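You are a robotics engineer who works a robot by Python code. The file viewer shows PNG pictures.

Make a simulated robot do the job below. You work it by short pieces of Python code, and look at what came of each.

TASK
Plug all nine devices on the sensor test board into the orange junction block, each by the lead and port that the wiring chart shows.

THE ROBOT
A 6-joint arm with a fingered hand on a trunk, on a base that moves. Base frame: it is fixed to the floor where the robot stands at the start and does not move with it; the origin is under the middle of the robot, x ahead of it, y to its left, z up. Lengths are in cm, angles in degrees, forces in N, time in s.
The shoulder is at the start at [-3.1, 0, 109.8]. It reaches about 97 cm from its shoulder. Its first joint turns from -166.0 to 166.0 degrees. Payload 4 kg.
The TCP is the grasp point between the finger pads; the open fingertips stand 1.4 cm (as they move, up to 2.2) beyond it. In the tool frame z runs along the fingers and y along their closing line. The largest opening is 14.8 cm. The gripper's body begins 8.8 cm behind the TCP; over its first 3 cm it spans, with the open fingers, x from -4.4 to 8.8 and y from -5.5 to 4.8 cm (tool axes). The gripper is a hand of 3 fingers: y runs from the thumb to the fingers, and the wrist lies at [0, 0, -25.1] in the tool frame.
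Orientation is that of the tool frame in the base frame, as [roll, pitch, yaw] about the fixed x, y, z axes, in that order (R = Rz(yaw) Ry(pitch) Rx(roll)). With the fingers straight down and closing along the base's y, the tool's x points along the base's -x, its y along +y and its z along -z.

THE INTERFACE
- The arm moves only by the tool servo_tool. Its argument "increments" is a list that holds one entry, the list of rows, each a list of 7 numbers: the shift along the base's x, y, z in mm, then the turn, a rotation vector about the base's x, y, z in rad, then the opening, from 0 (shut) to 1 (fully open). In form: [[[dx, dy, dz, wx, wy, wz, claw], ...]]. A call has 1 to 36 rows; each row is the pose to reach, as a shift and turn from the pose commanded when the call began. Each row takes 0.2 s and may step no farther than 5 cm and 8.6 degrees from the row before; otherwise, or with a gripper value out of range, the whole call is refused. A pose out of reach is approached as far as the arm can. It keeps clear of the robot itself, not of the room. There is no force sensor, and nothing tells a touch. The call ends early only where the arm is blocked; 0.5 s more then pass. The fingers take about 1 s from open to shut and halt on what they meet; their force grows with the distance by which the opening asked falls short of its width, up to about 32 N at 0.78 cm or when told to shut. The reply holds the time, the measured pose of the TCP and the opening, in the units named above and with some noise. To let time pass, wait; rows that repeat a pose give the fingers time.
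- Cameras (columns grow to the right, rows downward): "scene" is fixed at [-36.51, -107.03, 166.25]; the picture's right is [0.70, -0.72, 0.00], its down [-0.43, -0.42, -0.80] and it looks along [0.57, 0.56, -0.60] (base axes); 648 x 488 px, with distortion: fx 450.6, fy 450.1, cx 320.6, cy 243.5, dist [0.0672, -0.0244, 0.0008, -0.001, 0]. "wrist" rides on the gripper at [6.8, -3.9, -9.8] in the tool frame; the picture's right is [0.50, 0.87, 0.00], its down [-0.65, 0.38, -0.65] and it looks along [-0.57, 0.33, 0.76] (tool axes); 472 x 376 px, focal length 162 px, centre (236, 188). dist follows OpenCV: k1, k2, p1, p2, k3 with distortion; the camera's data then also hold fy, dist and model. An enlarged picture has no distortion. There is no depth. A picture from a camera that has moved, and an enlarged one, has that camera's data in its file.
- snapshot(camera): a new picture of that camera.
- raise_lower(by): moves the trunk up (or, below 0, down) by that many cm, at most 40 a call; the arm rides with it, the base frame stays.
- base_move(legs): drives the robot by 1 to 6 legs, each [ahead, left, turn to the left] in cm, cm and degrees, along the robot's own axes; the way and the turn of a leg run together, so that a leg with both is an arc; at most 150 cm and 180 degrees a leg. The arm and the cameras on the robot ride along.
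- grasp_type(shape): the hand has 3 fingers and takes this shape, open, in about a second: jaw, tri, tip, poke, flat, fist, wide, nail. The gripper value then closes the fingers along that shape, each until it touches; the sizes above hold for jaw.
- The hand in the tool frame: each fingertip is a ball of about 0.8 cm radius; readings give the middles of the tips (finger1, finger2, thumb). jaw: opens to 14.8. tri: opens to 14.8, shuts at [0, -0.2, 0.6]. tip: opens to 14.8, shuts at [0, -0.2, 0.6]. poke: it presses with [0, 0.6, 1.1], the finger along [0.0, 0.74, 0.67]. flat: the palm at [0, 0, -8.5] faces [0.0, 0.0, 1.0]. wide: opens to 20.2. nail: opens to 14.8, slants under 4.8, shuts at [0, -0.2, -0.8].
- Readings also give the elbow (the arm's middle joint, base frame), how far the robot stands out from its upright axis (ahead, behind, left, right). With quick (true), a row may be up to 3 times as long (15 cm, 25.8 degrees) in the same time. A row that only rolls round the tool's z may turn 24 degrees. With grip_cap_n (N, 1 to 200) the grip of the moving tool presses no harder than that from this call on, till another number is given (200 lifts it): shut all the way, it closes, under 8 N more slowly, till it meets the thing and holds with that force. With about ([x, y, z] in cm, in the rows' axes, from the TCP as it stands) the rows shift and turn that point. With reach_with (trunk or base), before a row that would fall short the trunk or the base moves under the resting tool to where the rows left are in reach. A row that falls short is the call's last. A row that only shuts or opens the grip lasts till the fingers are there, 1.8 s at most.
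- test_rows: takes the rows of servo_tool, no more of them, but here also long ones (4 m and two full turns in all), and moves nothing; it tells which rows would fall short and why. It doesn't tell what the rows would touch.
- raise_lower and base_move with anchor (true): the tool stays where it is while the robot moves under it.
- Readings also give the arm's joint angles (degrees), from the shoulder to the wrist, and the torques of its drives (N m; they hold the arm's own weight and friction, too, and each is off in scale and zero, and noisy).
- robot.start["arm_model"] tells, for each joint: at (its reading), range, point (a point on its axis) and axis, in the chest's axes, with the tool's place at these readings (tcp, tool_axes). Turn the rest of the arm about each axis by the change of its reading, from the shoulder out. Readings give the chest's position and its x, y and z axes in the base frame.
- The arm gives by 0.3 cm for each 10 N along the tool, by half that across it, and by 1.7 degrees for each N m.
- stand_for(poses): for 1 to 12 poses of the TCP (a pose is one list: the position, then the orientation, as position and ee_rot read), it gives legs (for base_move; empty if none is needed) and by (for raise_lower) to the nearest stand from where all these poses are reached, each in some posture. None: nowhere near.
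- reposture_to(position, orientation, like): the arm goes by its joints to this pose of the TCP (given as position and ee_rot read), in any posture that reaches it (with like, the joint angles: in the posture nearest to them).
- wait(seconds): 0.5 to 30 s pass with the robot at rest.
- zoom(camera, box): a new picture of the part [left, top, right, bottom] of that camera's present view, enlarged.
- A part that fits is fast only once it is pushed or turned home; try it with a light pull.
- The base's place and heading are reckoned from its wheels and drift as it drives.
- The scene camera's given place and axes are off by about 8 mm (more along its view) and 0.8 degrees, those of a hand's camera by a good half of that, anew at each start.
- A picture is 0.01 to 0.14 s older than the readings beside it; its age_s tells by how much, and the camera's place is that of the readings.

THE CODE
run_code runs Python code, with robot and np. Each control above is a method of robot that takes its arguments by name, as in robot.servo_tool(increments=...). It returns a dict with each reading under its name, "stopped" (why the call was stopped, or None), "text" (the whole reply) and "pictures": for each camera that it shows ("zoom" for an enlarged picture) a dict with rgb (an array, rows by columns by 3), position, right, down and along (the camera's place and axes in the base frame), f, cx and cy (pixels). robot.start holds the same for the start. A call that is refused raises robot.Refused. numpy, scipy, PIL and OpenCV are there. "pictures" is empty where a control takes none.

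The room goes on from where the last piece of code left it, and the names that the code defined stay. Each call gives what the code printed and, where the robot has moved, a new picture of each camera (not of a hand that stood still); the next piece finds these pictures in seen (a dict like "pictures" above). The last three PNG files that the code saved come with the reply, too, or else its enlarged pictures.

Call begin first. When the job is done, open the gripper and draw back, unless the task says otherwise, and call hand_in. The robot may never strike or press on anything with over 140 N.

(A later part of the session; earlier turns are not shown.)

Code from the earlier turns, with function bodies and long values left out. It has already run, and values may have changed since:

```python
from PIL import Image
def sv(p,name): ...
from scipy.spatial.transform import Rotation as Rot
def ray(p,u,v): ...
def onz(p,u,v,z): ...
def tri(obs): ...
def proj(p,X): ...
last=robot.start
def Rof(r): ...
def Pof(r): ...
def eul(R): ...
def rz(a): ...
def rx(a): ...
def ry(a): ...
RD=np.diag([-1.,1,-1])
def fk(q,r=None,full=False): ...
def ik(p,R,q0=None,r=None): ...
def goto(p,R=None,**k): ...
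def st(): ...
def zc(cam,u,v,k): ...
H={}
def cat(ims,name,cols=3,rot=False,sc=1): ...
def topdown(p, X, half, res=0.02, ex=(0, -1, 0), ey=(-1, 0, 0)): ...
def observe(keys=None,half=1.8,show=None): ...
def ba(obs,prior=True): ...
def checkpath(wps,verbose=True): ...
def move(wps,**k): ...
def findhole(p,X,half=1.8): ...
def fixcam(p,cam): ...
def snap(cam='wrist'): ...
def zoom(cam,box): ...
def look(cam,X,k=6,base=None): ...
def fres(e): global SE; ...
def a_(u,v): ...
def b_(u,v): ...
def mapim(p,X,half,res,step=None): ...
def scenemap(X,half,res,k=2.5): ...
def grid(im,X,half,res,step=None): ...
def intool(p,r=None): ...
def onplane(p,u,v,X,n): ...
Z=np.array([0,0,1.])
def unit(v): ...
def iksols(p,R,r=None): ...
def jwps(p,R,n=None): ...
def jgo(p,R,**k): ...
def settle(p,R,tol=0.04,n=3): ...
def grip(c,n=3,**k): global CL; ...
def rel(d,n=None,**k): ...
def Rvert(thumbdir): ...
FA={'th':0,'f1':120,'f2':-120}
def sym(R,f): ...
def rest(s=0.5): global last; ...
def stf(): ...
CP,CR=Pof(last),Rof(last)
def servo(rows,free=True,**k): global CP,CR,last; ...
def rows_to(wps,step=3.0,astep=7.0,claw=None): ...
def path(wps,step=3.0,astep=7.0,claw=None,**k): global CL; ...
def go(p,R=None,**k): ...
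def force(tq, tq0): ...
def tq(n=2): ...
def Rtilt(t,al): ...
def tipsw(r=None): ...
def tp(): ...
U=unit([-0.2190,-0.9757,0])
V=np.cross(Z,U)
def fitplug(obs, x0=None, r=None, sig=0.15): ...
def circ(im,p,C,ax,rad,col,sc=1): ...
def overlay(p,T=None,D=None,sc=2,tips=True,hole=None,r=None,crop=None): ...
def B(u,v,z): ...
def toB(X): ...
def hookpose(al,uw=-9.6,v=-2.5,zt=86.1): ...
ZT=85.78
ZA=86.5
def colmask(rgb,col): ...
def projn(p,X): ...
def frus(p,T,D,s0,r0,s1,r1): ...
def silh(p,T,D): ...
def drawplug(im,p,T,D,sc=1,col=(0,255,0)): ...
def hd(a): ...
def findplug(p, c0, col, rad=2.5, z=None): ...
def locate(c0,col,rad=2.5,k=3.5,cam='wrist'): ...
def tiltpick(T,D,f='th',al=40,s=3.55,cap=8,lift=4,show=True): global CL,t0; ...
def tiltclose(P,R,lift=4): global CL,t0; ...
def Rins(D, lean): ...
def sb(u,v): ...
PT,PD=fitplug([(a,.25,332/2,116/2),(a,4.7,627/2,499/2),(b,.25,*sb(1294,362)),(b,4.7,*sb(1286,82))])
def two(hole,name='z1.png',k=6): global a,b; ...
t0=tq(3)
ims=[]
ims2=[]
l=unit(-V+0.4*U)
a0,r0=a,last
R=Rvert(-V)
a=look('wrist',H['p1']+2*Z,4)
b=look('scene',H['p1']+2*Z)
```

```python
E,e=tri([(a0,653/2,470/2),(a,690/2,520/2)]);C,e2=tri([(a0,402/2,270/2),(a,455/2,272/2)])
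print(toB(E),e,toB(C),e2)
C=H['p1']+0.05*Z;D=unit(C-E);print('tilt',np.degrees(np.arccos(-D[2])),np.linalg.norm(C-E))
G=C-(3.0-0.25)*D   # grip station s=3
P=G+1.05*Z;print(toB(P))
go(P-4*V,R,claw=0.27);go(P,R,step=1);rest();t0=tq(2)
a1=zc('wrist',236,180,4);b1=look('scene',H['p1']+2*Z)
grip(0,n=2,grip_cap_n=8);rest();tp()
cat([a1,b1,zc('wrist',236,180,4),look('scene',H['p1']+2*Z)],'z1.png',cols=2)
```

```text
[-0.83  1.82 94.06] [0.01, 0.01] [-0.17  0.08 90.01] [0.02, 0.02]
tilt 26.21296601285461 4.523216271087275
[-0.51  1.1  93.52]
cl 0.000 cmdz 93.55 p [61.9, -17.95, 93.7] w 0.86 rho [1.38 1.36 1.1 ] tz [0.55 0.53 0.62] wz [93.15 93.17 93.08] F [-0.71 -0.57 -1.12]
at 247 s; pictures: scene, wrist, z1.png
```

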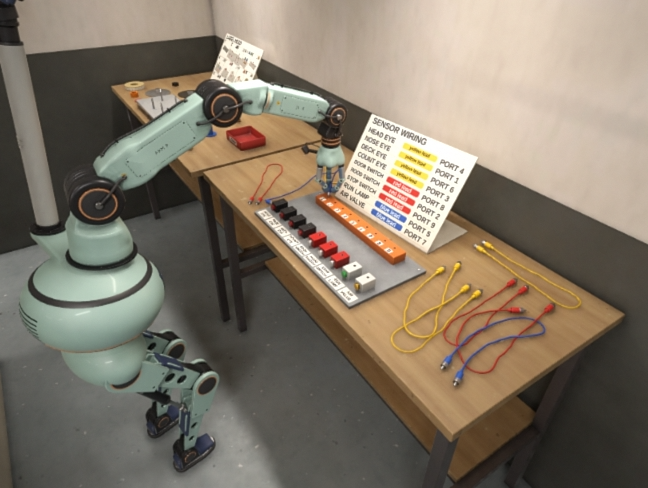

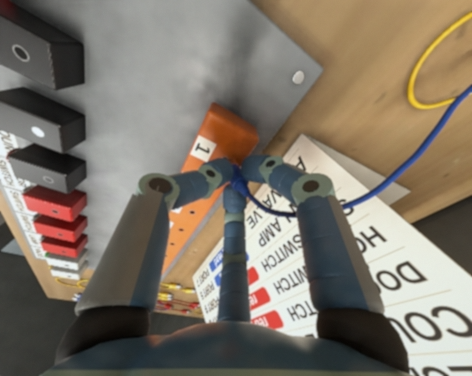

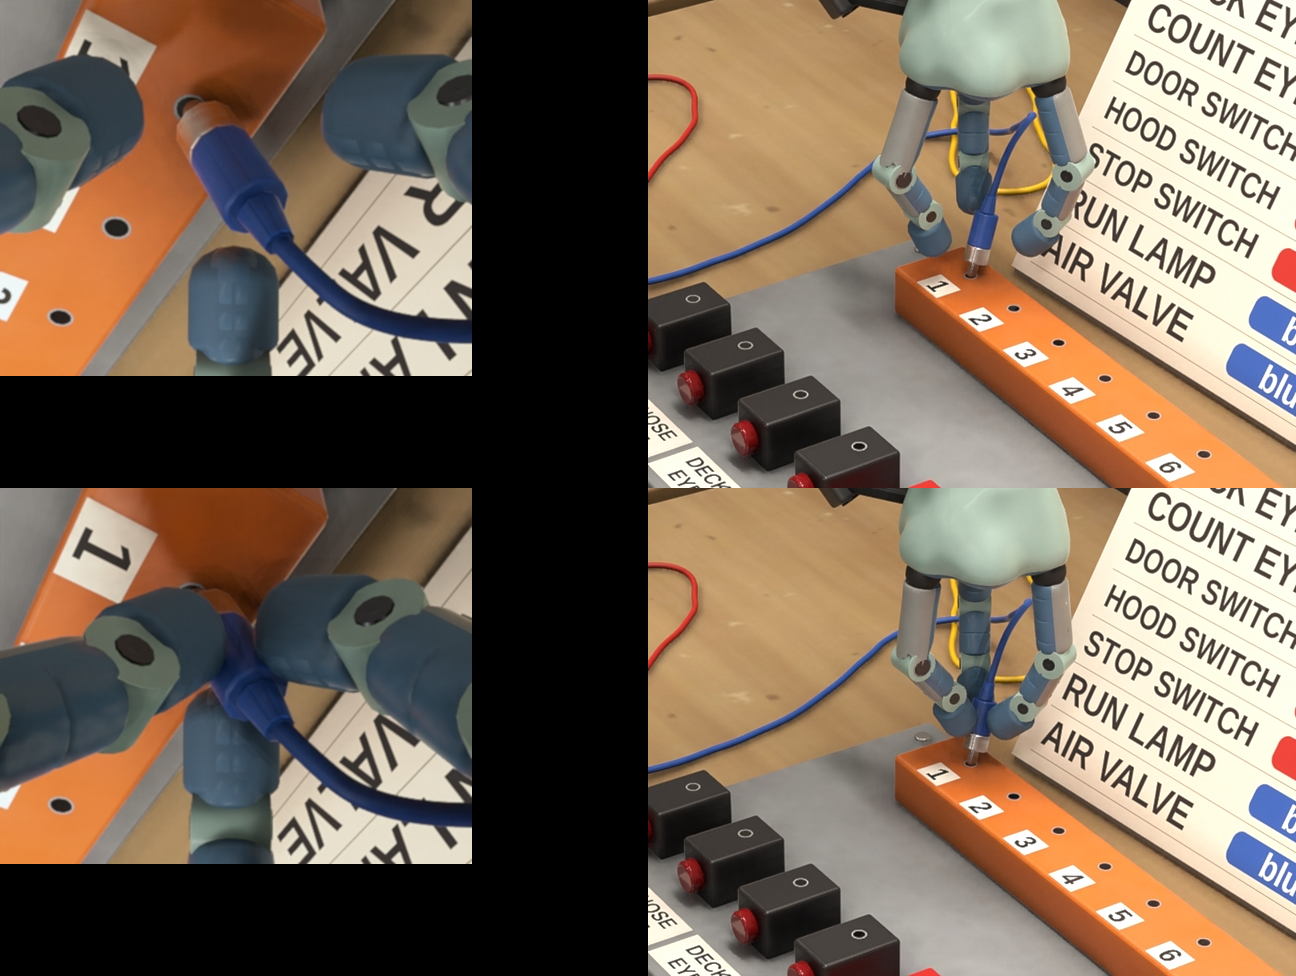

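```python
go(H['p1']+3.75*Z,R,step=0.4,free=False);tp()
grip(0,n=2,grip_cap_n=25);tp()
ims=[];ims2=[]
for i in range(8):
    ims.append(zc('wrist',236,175,6));ims2.append(overlay(look('scene',H['p1']+1.5*Z),tips=False,sc=3,crop=(H['p1']+1.5*Z,160)))
    rel([0,0,-0.2],free=False);F=force(tq(2),t0)
    print('cmd',toB(CP),toB(Pof(last)),'F',F,np.hypot(*np.array(last['fingertips'])[:,:2].T),np.array(last['fingertips'])[:,2])
    if F[2]>18: break
ims.append(zc('wrist',236,175,6));ims2.append(overlay(look('scene',H['p1']+1.5*Z),tips=False,sc=3,crop=(H['p1']+1.5*Z,160)))
cat(ims,'z1.png',cols=5,sc=0.6);cat(ims2,'z2.png',cols=5)
```

```text
cl 0.000 cmdz 93.70 p [60.96, -18.34, 93.8] w 0.87 rho [1.32 1.33 1.05] tz [0.66 0.62 0.5 ] wz [93.14 93.18 93.3 ] F [1.89 0.63 1.28]
cl 0.000 cmdz 93.70 p [60.94, -18.33, 93.75] w 0.81 rho [1.33 1.33 0.81] tz [0.54 0.62 0.41] wz [93.21 93.13 93.34] F [1.6  0.6  0.08]
cmd [ 0.   0.  93.5] [ 0.07  0.07 93.6 ] F [ 2.19 -0.01  2.45] [1.33 1.33 0.82] [0.54 0.62 0.39]
cmd [ 0.   0.  93.3] [ 0.07 -0.02 93.61] F [2.27 0.59 3.93] [1.33 1.33 0.82] [0.54 0.62 0.39]
cmd [ 0.   0.  93.1] [-0.01  0.18 93.35] F [2.08 0.59 7.18] [1.33 1.33 0.74] [0.54 0.62 0.36]
cmd [ 0.   0.  92.9] [ 0.05  0.16 93.19] F [3.15 0.15 9.68] [1.33 1.33 0.74] [0.54 0.62 0.35]
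cmd [ 0.   0.  92.7] [-0.05 -0.04 93.2 ] F [ 2.25  0.12 12.52] [1.33 1.28 0.86] [0.54 0.49 0.42]
cmd [ 0.   0.  92.5] [-0.05  0.05 92.99] F [ 1.33  0.16 13.76] [1.33 1.28 0.86] [0.54 0.49 0.42]
cmd [ 0.   0.  92.3] [ 0.01  0.   92.79] F [ 0.84 -0.18 12.56] [1.33 1.28 0.86] [0.54 0.49 0.42]
cmd [ 0.   0.  92.1] [ 0.03 -0.   92.75] F [ 0.3  -0.04 16.7 ] [1.33 1.28 0.86] [0.54 0.49 0.42]
at 260 s; pictures: scene, wrist, z1.png, z2.png
```

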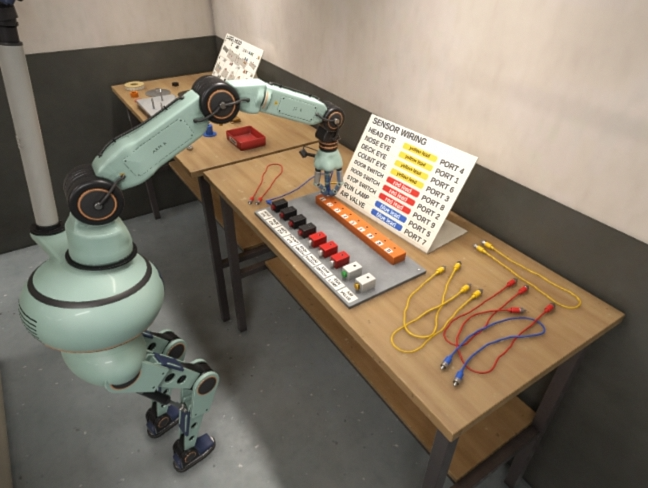

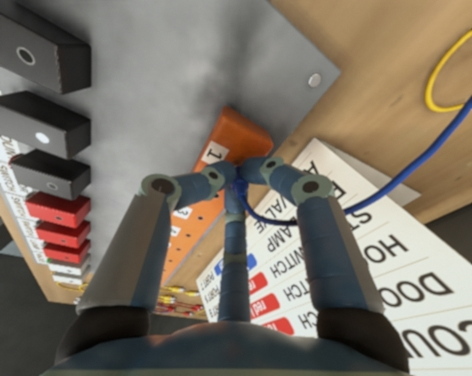

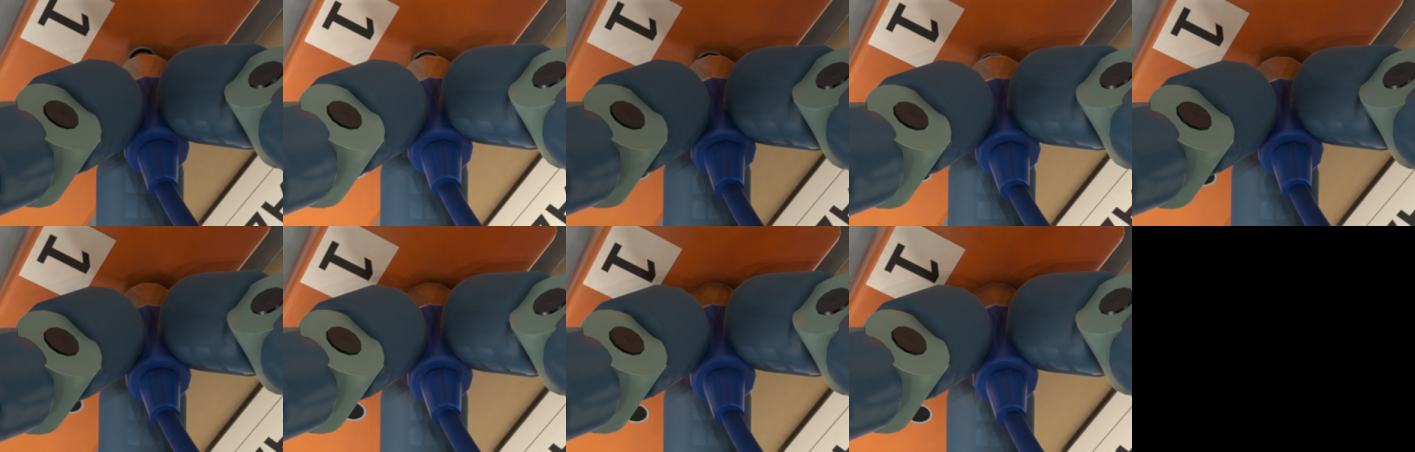

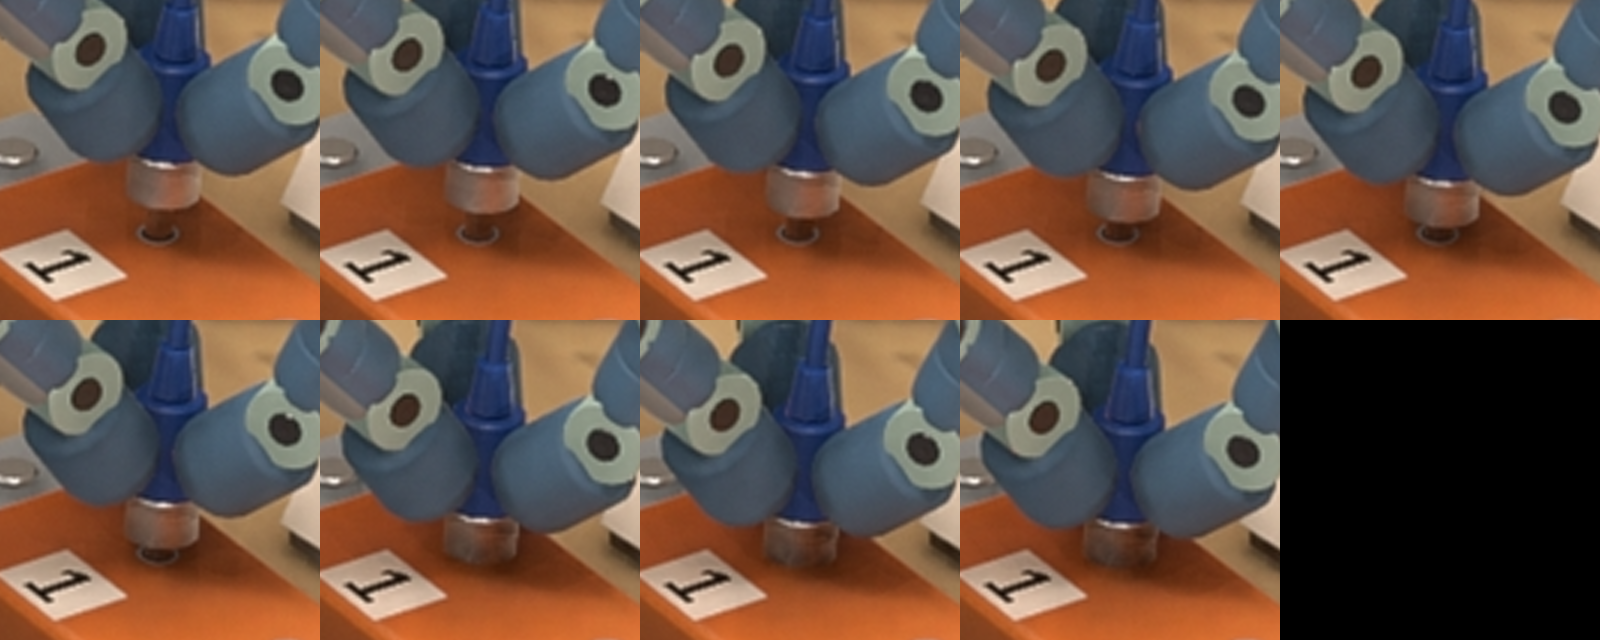

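```python
for i in range(14):
    rel([0,0,0.25],free=False);F=force(tq(2),t0)
    print('cmd',toB(CP),toB(Pof(last)),'F',F,np.array(last['fingertips'])[:,2])
    if Pof(last)[2]>94.1 or F[2]<-25: break
a=zc('wrist',236,175,6);b=look('scene',H['p1']+1.5*Z)
cat([overlay(a,tips=False,hole=H['p1']),overlay(b,sc=4,tips=False,hole=H['p1'],crop=(H['p1']+2*Z,370))],'z1.png')
```

```text
cmd [ 0.    0.   92.35] [ 0.02 -0.02 92.76] F [ 1.51 -0.21 10.48] [0.54 0.49 0.42]
cmd [ 0.   0.  92.6] [ 0.02 -0.02 92.79] F [ 1.67 -0.04  7.05] [0.54 0.49 0.56]
cmd [ 0.    0.   92.85] [ 0.01 -0.03 92.81] F [ 1.92 -0.15  2.92] [0.54 0.49 0.56]
cmd [ 0.   0.  93.1] [-0.06 -0.   92.93] F [-0.42  2.98 -6.51] [0.54 0.49 0.52]
cmd [ 0.    0.   93.35] [ 0.11 -0.01 93.13] F [ 0.05  2.49 -9.79] [0.54 0.49 0.52]
cmd [ 0.   0.  93.6] [ 0.22  0.05 93.74] F [-0.11  0.03  0.29] [0.54 0.53 0.54]
cmd [ 0.    0.   93.85] [ 0.06  0.02 93.86] F [0.07 0.07 0.4 ] [0.54 0.53 0.54]
cmd [ 0.   0.  94.1] [ 0.09  0.   94.06] F [0.03 0.17 0.49] [0.54 0.53 0.54]
cmd [ 0.    0.   94.35] [ 0.    0.15 94.39] F [0.13 0.1  0.32] [0.54 0.53 0.54]
at 270 s; pictures: scene, wrist, z1.png
```

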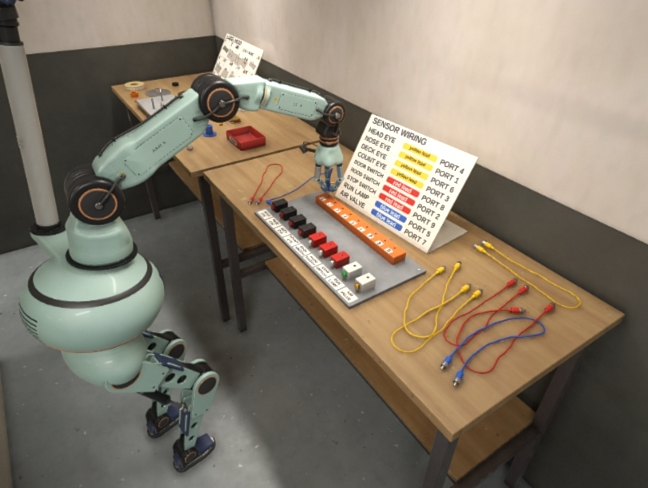

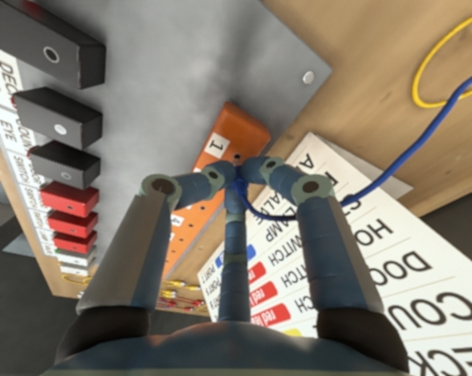

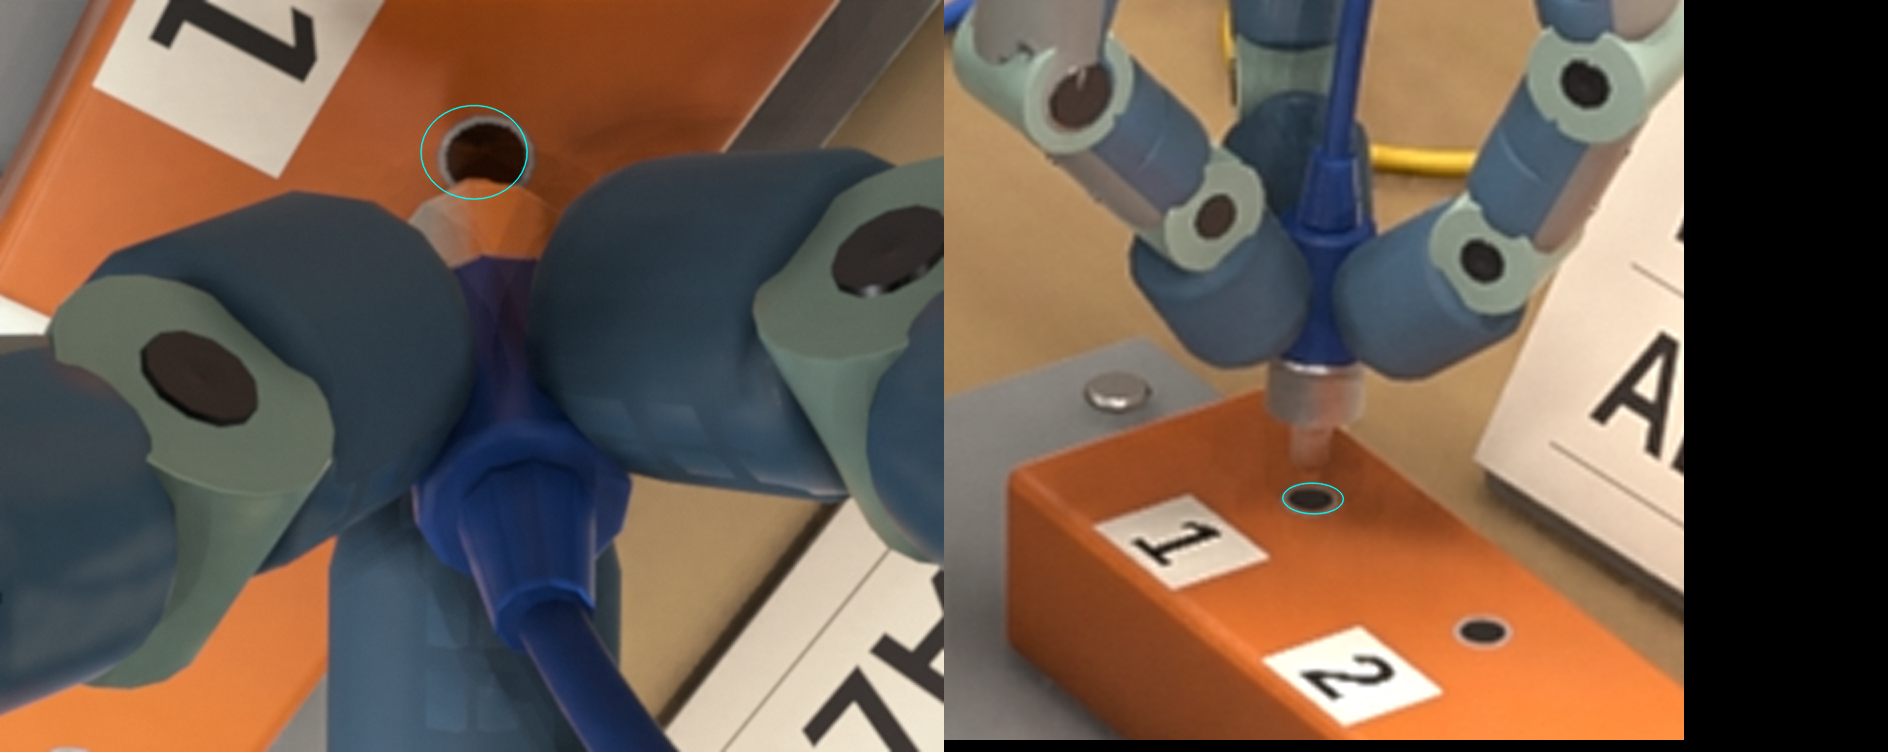

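```python
PT=np.array([0,0,3.83]);PD=np.array([0,0,1.])
go(CP+2*Z,R);go(H['p5']+6.5*Z,R,step=2);go(H['p5']+4.3*Z,R,step=1);rest()
two(H['p5'])
```

```text
at 274 s; pictures: scene, wrist, z1.png
```

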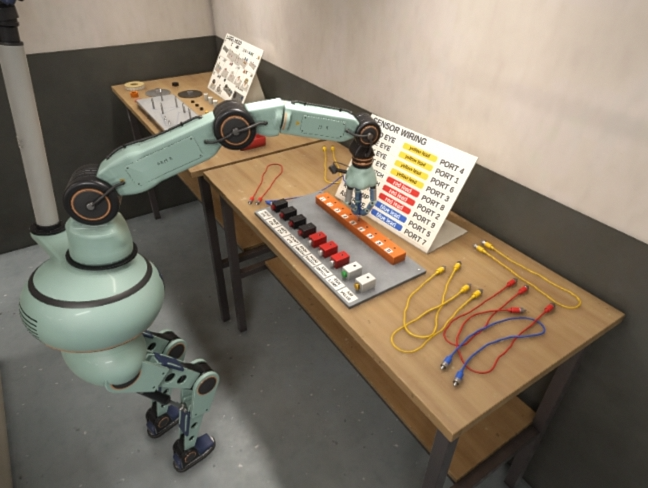

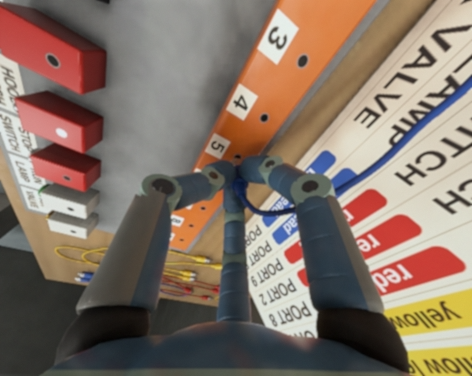

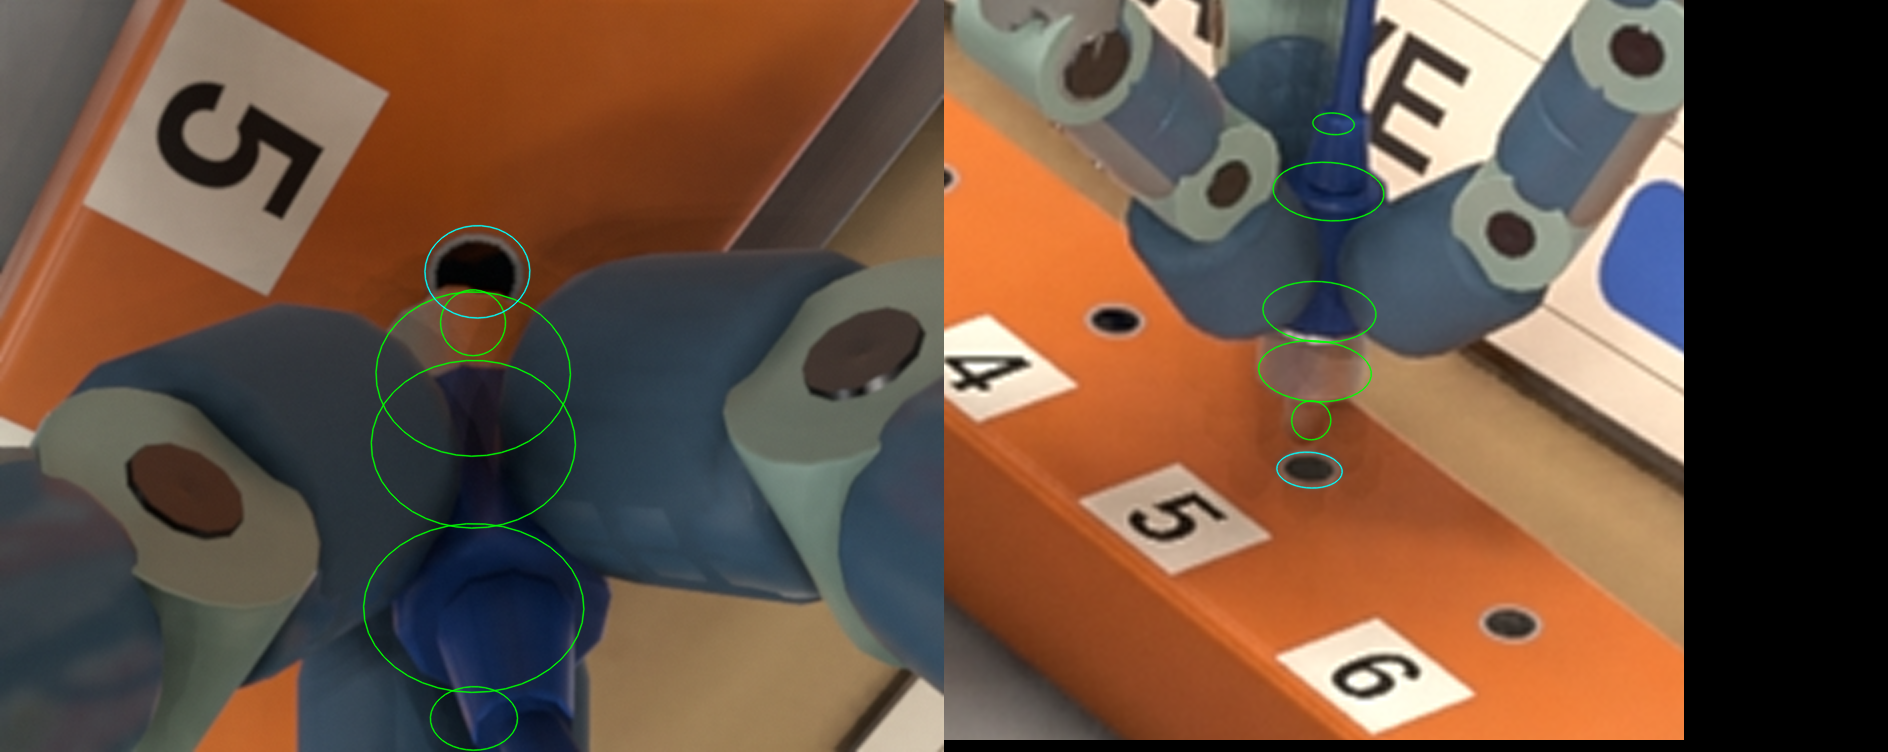

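```python
def rho(): return np.hypot(*np.array(last['fingertips'])[:,:2].T)
def pushhome(hole,zhome,t0,fmax=21):
    # zhome: TCP height expected when the plug is home
    log=[]
    for i in range(14):
        rel([0,0,-0.25],free=False);F=force(tq(2),t0);d=Pof(last)[2]-zhome
        log.append('%.2f/%.0f'%(d,F[2]))
        if F[2]>fmax or (d>0.75 and F[2]>9) or d<-0.7: break
    print('push (height left/force)',' '.join(log),'F',F,'rho',rho())
    return d,F
def pulltest(t0,f=-3.5):
    z0=Pof(last)[2];log=[];F=force(tq(1),t0)
    for i in range(10):
        rel([0,0,0.3 if F[2]>5 else 0.12],free=False);F=force(tq(2),t0);log.append('%.2f/%.1f'%(Pof(last)[2]-z0,F[2]))
        if F[2]<f or Pof(last)[2]-z0>0.55: break
    print('pull',' '.join(log))
    return F[2]<f
rel(R@np.array([0.04,0.07,0]));t0=tq(3)
d,F=pushhome(H['p5'],H['p5'][2]+2.83,t0)
b1=overlay(look('scene',H['p5']+1.5*Z),tips=False,sc=3,crop=(H['p5']+1.5*Z,200))
cat([b1],'z1.png')
```

```text
push (height left/force) 1.10/0 0.98/0 0.85/0 0.41/1 0.21/0 0.10/0 -0.26/0 -0.59/-0 -0.85/0 F [-0.1  -0.    0.17] rho [0.83 0.73 0.27]
at 285 s; pictures: scene, wrist, z1.png
```

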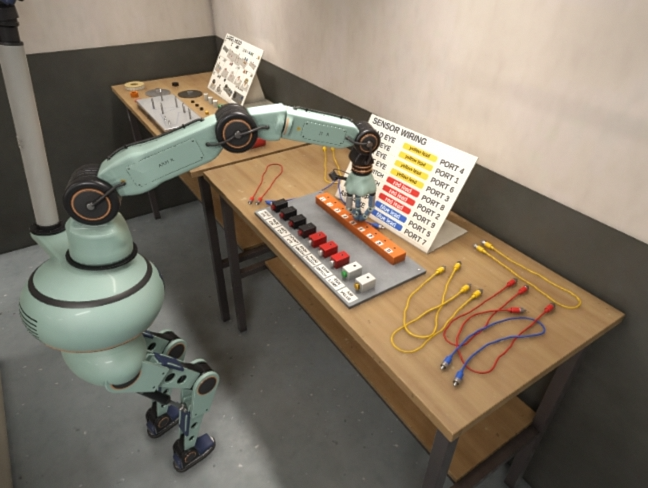

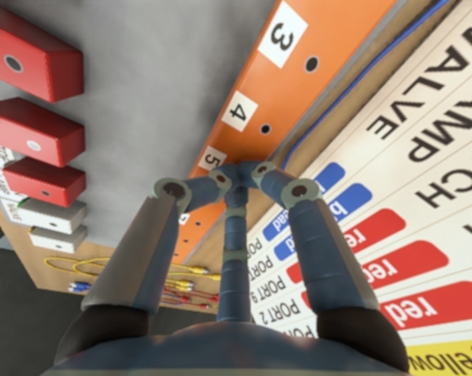

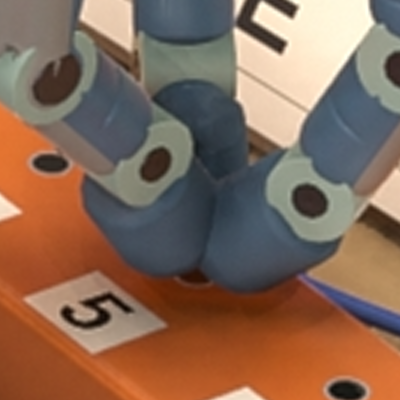

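```python
go(CP+3*Z,R,step=1);go(H['p5']+7*Z-3*V+2*U,R,claw=0.4);rest()
a=look('wrist',B(19,3.5,87),2.5);b=look('scene',B(19,3.5,88),5)
cat([a,b],'z1.png',sc=1.4)
```

```text
at 288 s; pictures: scene, wrist, z1.png
```

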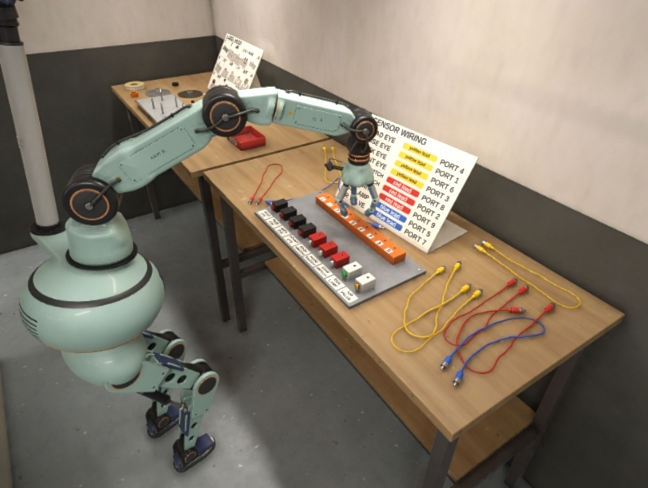

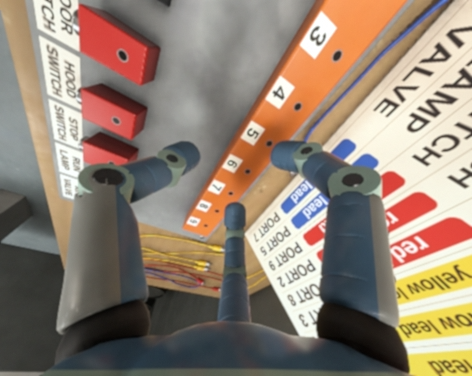

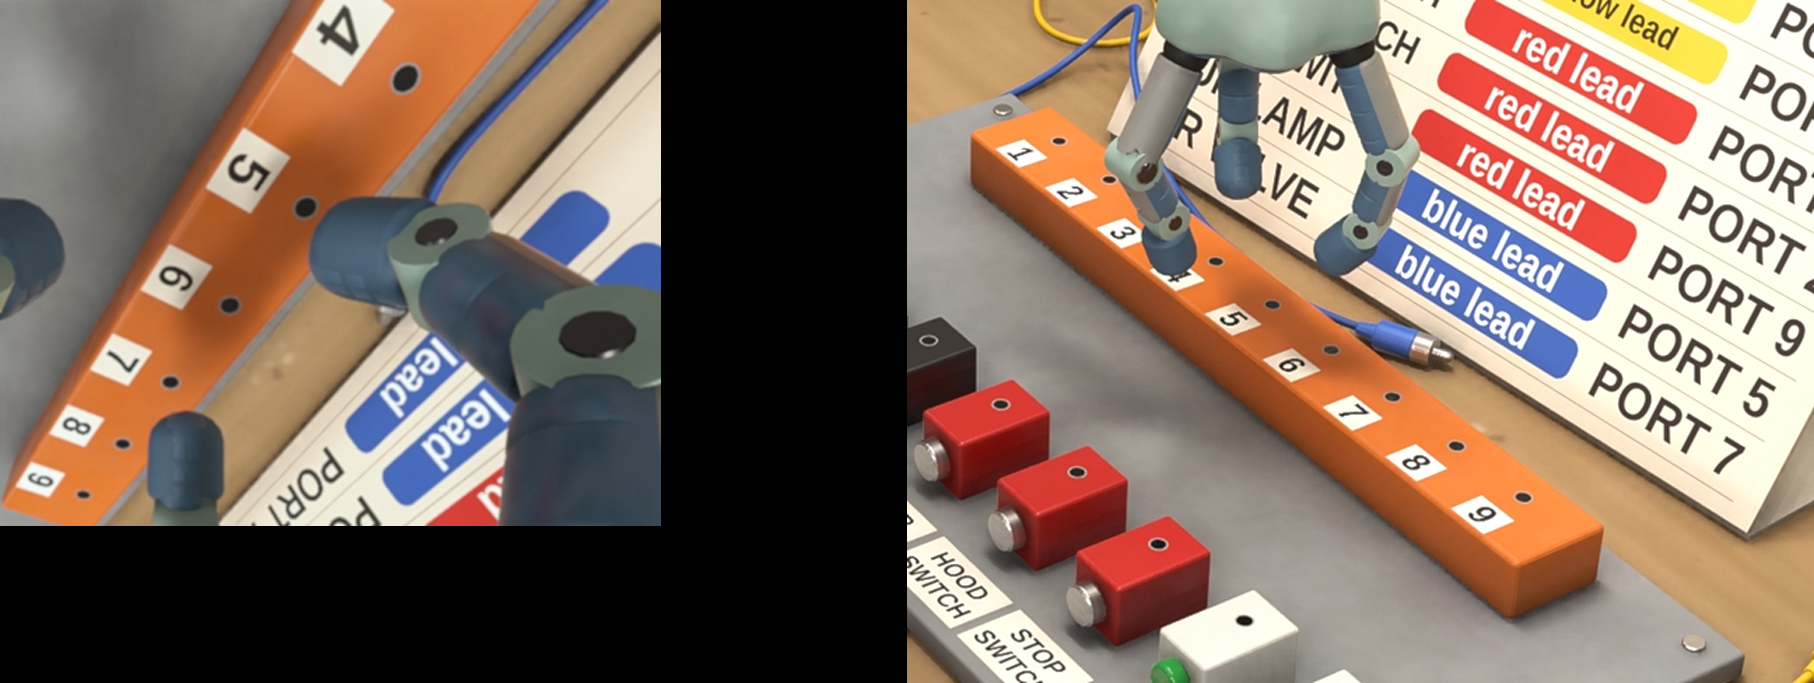

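```python
go(CP+4*Z-4*V,R);Rl=rz(-13.5)@rz(331)@RD
jgo([55,-2,99],Rl,claw=0.8);rest()
r1=locate([51,-3],'b',3,k=3)
Image.fromarray(scenemap([62,3,ZT+0.3],27,0.07,k=4)).save('z2.png');cat([r1[3]],'z1.png')
```

```text
plug b tip [48.66 -5.49 86.5 ] dir -83.6 fit 0.85
at 292 s; pictures: scene, wrist, z2.png, z1.png
```

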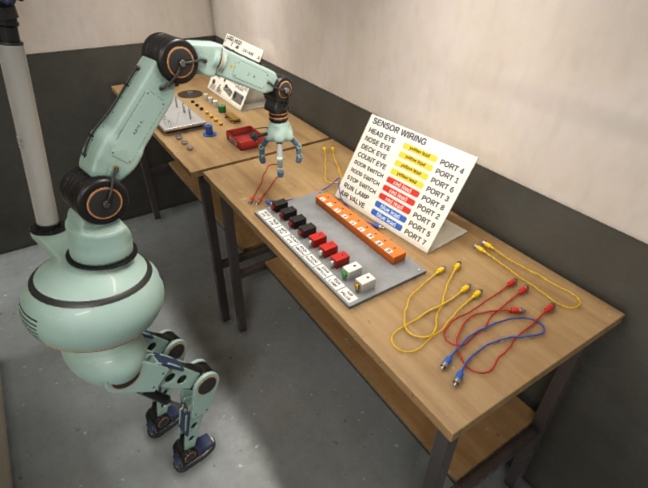

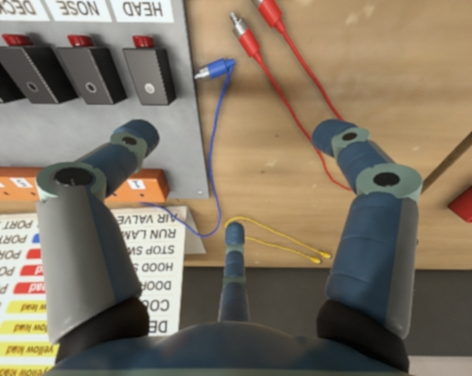

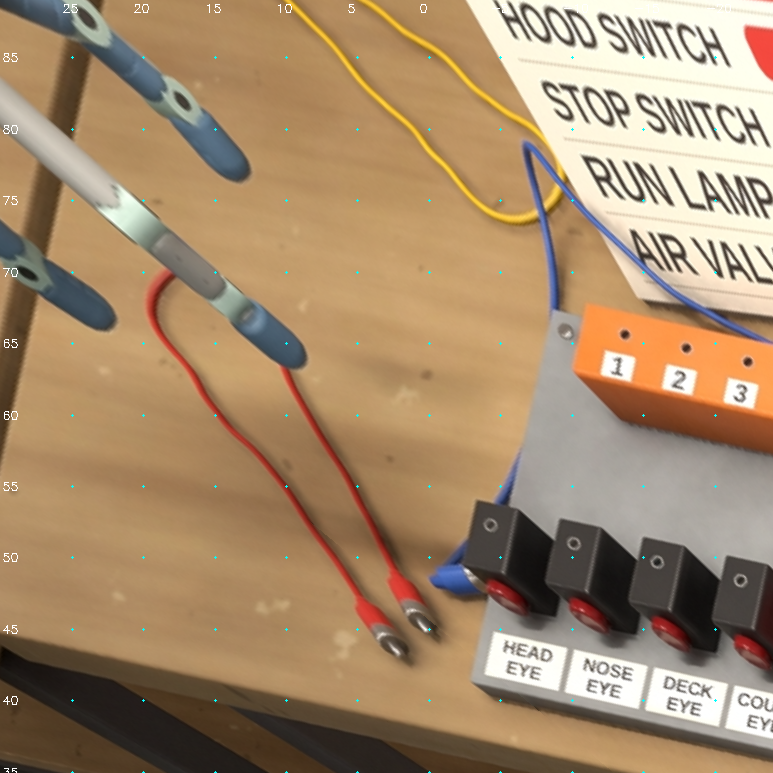

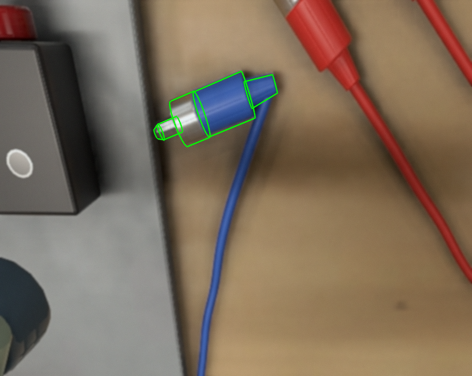

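```python
def rotz_to(D0,D1): return rz(np.degrees(np.arctan2(np.cross(D0,D1)[2],D0[:2]@D1[:2])))
def vmove(T,D,T1,D1,side,lift=3.0,via=[],sc=2.35,fing=None,zg=87.55,op=0.25):
    # vertical pick and place; side=+1: the single finger on the left of D
    D1=unit(np.r_[D1[:2],0]);T1=np.array([T1[0],T1[1],ZA]);Q=rotz_to(D,D1);R0=Rvert(side*np.cross(Z,D))
    P=T-sc*D+0.4*R0[:,1];P[2]=zg;P1=T1-sc*D1+0.4*(Q@R0)[:,1];P1[2]=zg+0.08
    best=None;dy=np.degrees(np.arctan2(Q[1,0],Q[0,0]))
    for f in ([fing] if fing else FA):
        qa,qb=iksols(P,sym(R0,f)),iksols(P1,sym(Q@R0,f))
        if qa is None or qb is None or abs(qb[6]-qa[6]+dy-(qb[0]-qa[0]))>60: continue
        c=max(abs(qa[6]),abs(qb[6]))+0.3*abs(qa[6]-last['joint angles'][6])
        if best is None or c<best[0]: best=(c,f)
    assert best,'no ik'
    R=sym(R0,best[1]);R1=Q@R
    jgo(P+[0,0,6],R,claw=op,grip_cap_n=5);go(P+[0,0,2],R);go(P,R,step=0.6,free=False)
    grip(0,n=2,grip_cap_n=5);rest();r1=rho();rel([0,0,lift],n=4);print('vpick',best[1],r1,rho(),'w',last['grip_width'])
    if rho().max()<1.0: print('EMPTY');return False
    n=len(via)+1;w=Rot.from_matrix(Q).as_rotvec()
    move([(np.array(v,float),Rot.from_rotvec(w*(i+1)/n).as_matrix()@R) for i,v in enumerate(via)]+[(P1+[0,0,lift],R1)],step=2,astep=6)
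    go(P1,R1,step=0.8,free=False);print(' place',rho());grip(0.22,n=3);rel([0,0,5],n=4)
    return True
ra=locate([46.5,0.5],'r',2,k=3);rb=locate([44.5,3.5],'r',1.5,k=3)
cat([ra[3],rb[3]],'z1.png')
ok=vmove(rb[0],rb[1],[48,9],hd(np.radians(-105)),side=-1)
```

```text
plug r tip [44.57 -0.44 86.5 ] dir -151.0 fit 0.96
plug r tip [42.98  1.49 86.5 ] dir -145.2 fit 0.96
vpick th [1.17 1.48 1.78] [0.74 0.87 0.91] w 0.0
EMPTY
at 300 s; pictures: scene, wrist, z1.png
```

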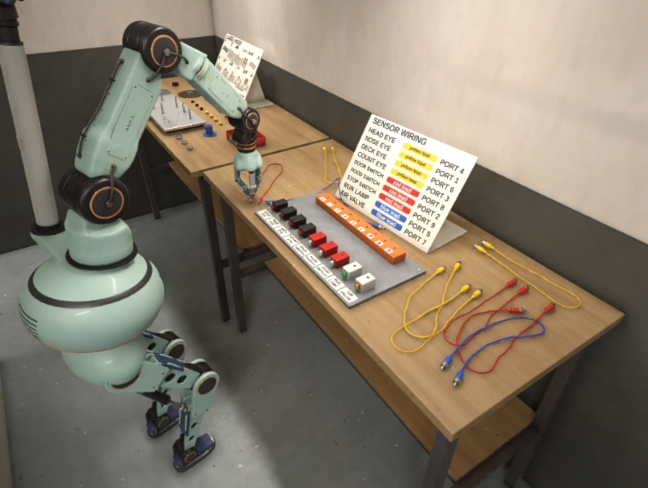

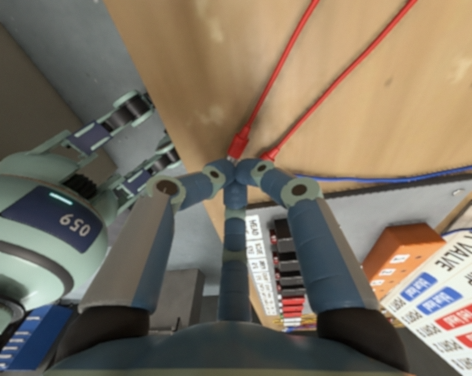

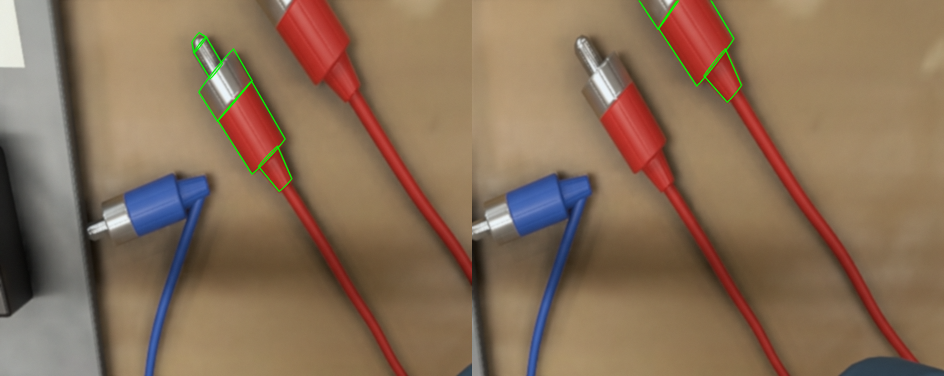

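```python
go(CP+4*Z,claw=0.6);rest()
ra=locate([46.5,0.5],'r',1.5,k=3);rb=locate([44.5,3.5],'r',1.5,k=3)
cat([ra[3],rb[3],look('scene',[46,2,87])],'z1.png')
```

```text
plug r tip [44.65 -0.24 86.5 ] dir -150.7 fit 0.94
plug r tip [43.49  1.88 86.5 ] dir -138.9 fit 0.94
at 302 s; pictures: scene, wrist, z1.png
```

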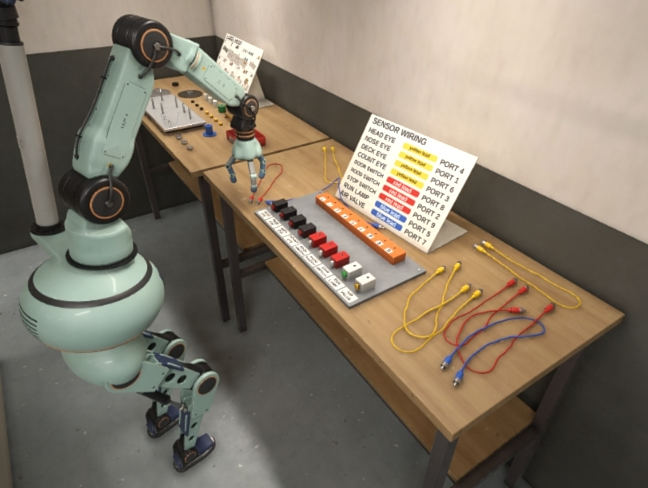

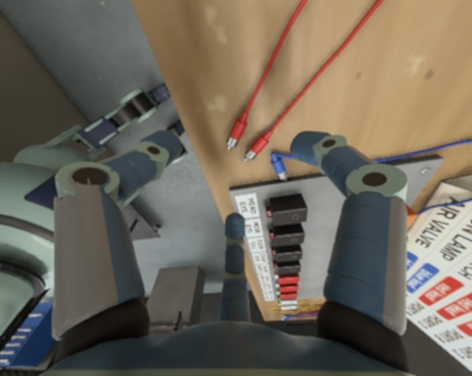

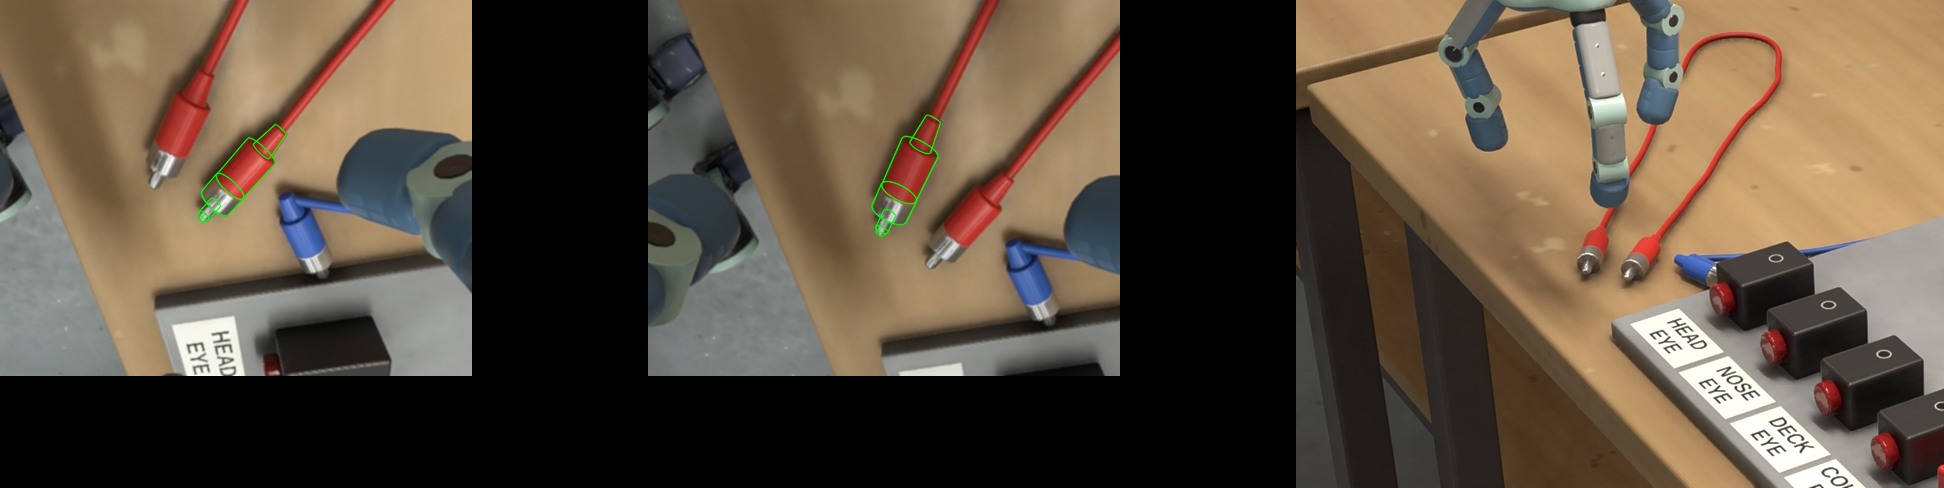

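```python
def opn(r): return 2*(r-0.8)/14.8
def touchdown(z0,zmin,t0,fth=1.8,stp=0.15):
    if CP[2]>z0: go(np.r_[CP[:2],z0],step=0.7,free=False)
    while True:
        F=force(tq(2),t0)
        if F[2]>fth or CP[2]<=zmin+1e-6: break
        rel([0,0,-min(stp,CP[2]-zmin)],free=False)
    return F
T,D=rb[:2];R0=Rvert(-np.cross(Z,D));R=R0
def vp(r): return np.r_[(T-2.35*D+(1.35-0.5*r)*R0[:,1])[:2],87.5]
go(vp(3.8)+3*Z,R,claw=opn(3.8));rest();t0=tq(2)
F=touchdown(88.1,87.0,t0);print(F,CP,last['position'],last['fingertips'])
zc0=CP[2]+0.1
ims=[zc('wrist',236,170,2.5)]
for r in (3.1,2.5,2.0):
    P=vp(r);P[2]=zc0;go(P,R,claw=opn(r),step=0.2,free=False);tp()
ims.append(zc('wrist',236,170,2.5))
grip(0,n=2,grip_cap_n=5);tp();ims.append(zc('wrist',236,170,2.5))
rel([0,0,2.5],n=5,free=False);tp();ims.append(zc('wrist',236,170,2.5))
cat(ims,'z1.png',cols=4)
```

```text
[-0.17 -0.35  2.1 ] [44.9   3.86 87.5 ] [44.93, 3.96, 87.5] [[3.34, 1.91, 0.55], [-3.26, 1.9, 0.6], [-0.01, -3.7, 0.64]]
cl 0.311 cmdz 87.60 p [45.2, 3.67, 87.6] w 4.84 rho [3.06 3.08 3.18] tz [0.63 0.58 0.54] wz [86.97 87.   87.08] F [ 0.05 -0.01 -0.5 ]
cl 0.230 cmdz 87.60 p [45.38, 3.49, 87.53] w 3.45 rho [2.34 2.28 2.34] tz [0.56 0.43 0.49] wz [86.97 87.09 87.05] F [ 0.3  -0.05 -0.31]
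cl 0.162 cmdz 87.60 p [45.39, 3.24, 87.63] w 2.48 rho [1.85 1.85 1.89] tz [0.53 0.48 0.41] wz [87.1  87.14 87.23] F [ 0.16  0.09 -0.53]
cl 0.000 cmdz 87.60 p [45.39, 3.25, 87.64] w 1.6 rho [1.36 1.36 1.62] tz [0.48 0.35 0.63] wz [87.16 87.28 87.02] F [ 0.56  0.03 -0.23]
cl 0.000 cmdz 90.10 p [45.46, 3.24, 90.14] w 0.0 rho [0.82 0.86 0.75] tz [0.68 0.71 0.69] wz [89.46 89.43 89.45] F [-0.17  0.2   0.34]
at 318 s; pictures: scene, wrist, z1.png
```

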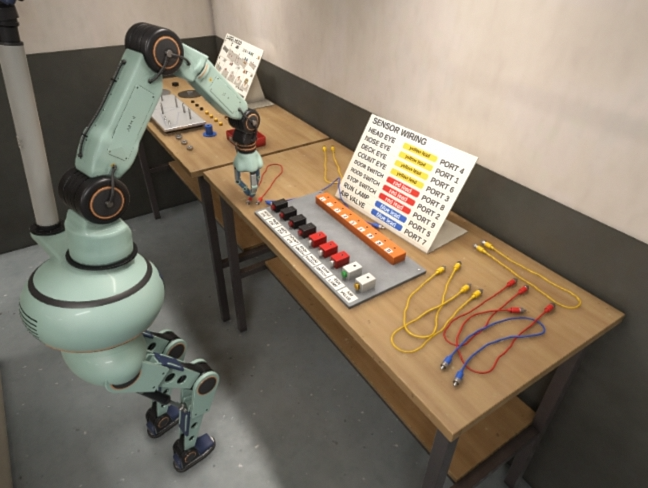

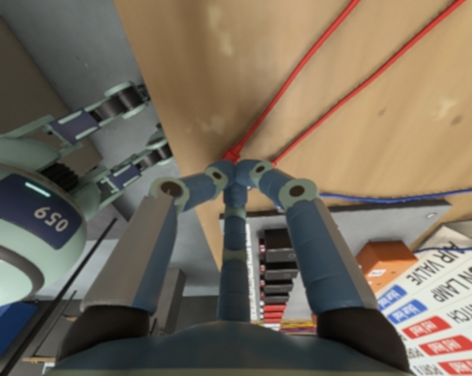

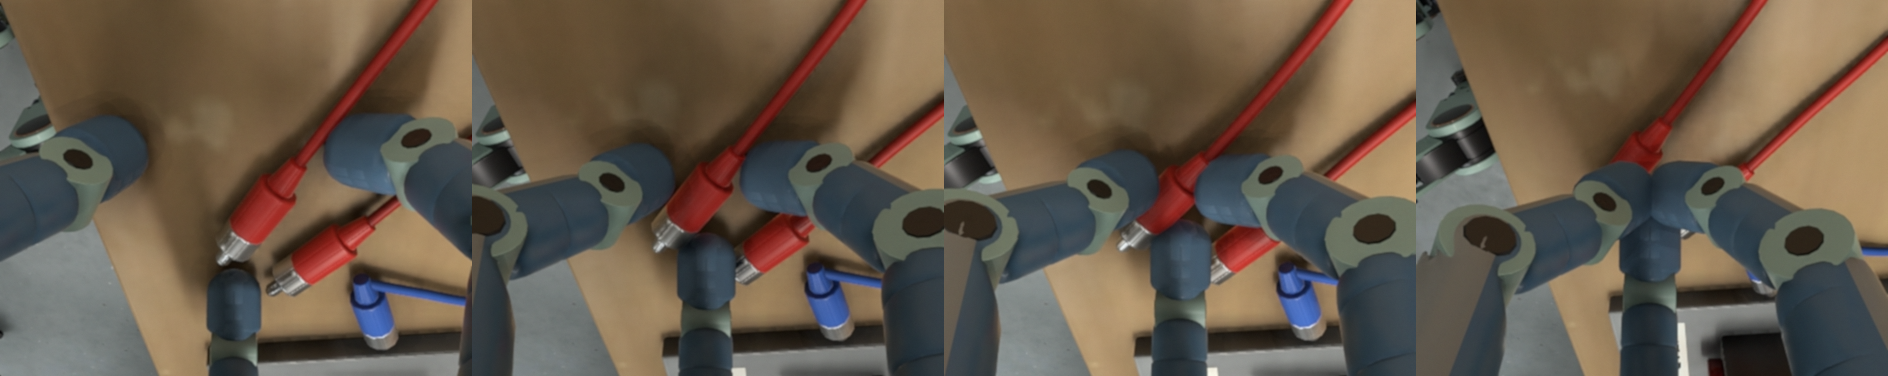

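```python
grip(0.5);rest()
rb=locate([45,3.5],'r',1.5,k=3)
T,D=rb[:2];R0=Rvert(-np.cross(Z,D));R=R0
go(vp(3.2)+2*Z,R,claw=opn(3.2));rest();t0=tq(2)
P=vp(3.2);P[2]=87.55;go(P,R,step=0.6,free=False)
for r in (2.5,2.0):
    P=vp(r);P[2]=87.5;go(P,R,claw=opn(r),step=0.2,free=False);tp()
F=touchdown(87.4,86.8,t0,2.5,0.12);tp()
ims=[rb[3],zc('wrist',236,170,2.5)]
grip(0,n=2,grip_cap_n=5);tp();ims.append(zc('wrist',236,170,2.5))
rel([0,0,2.5],n=5,free=False);tp();ims.append(zc('wrist',236,170,2.5))
cat(ims,'z1.png',cols=4)
```

```text
plug r tip [42.63  2.09 86.5 ] dir -144.5 fit 0.95
cl 0.230 cmdz 87.50 p [44.76, 3.34, 87.47] w 3.31 rho [2.51 2.53 2.54] tz [0.52 0.53 0.59] wz [86.95 86.93 86.89] F [ 0.39 -0.39 -0.25]
cl 0.162 cmdz 87.50 p [44.81, 3.07, 87.59] w 2.64 rho [1.74 1.68 1.83] tz [0.44 0.4  0.49] wz [87.15 87.18 87.11] F [ 0.35 -0.39 -0.48]
cl 0.162 cmdz 87.28 p [44.7, 3.21, 87.45] w 2.41 rho [1.78 1.79 1.81] tz [0.5  0.52 0.45] wz [86.95 86.92 87.01] F [0.16 0.15 4.64]
cl 0.000 cmdz 87.28 p [44.74, 3.17, 87.44] w 2.21 rho [1.51 1.42 1.67] tz [0.5  0.38 0.5 ] wz [86.94 87.05 86.95] F [-0.25  0.64  3.43]
cl 0.000 cmdz 89.78 p [44.72, 3.09, 89.78] w 2.13 rho [1.51 1.42 1.67] tz [0.5 0.4 0.5] wz [89.28 89.37 89.29] F [ 0.01 -0.36 -0.02]
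at 331 s; pictures: scene, wrist, z1.png
```

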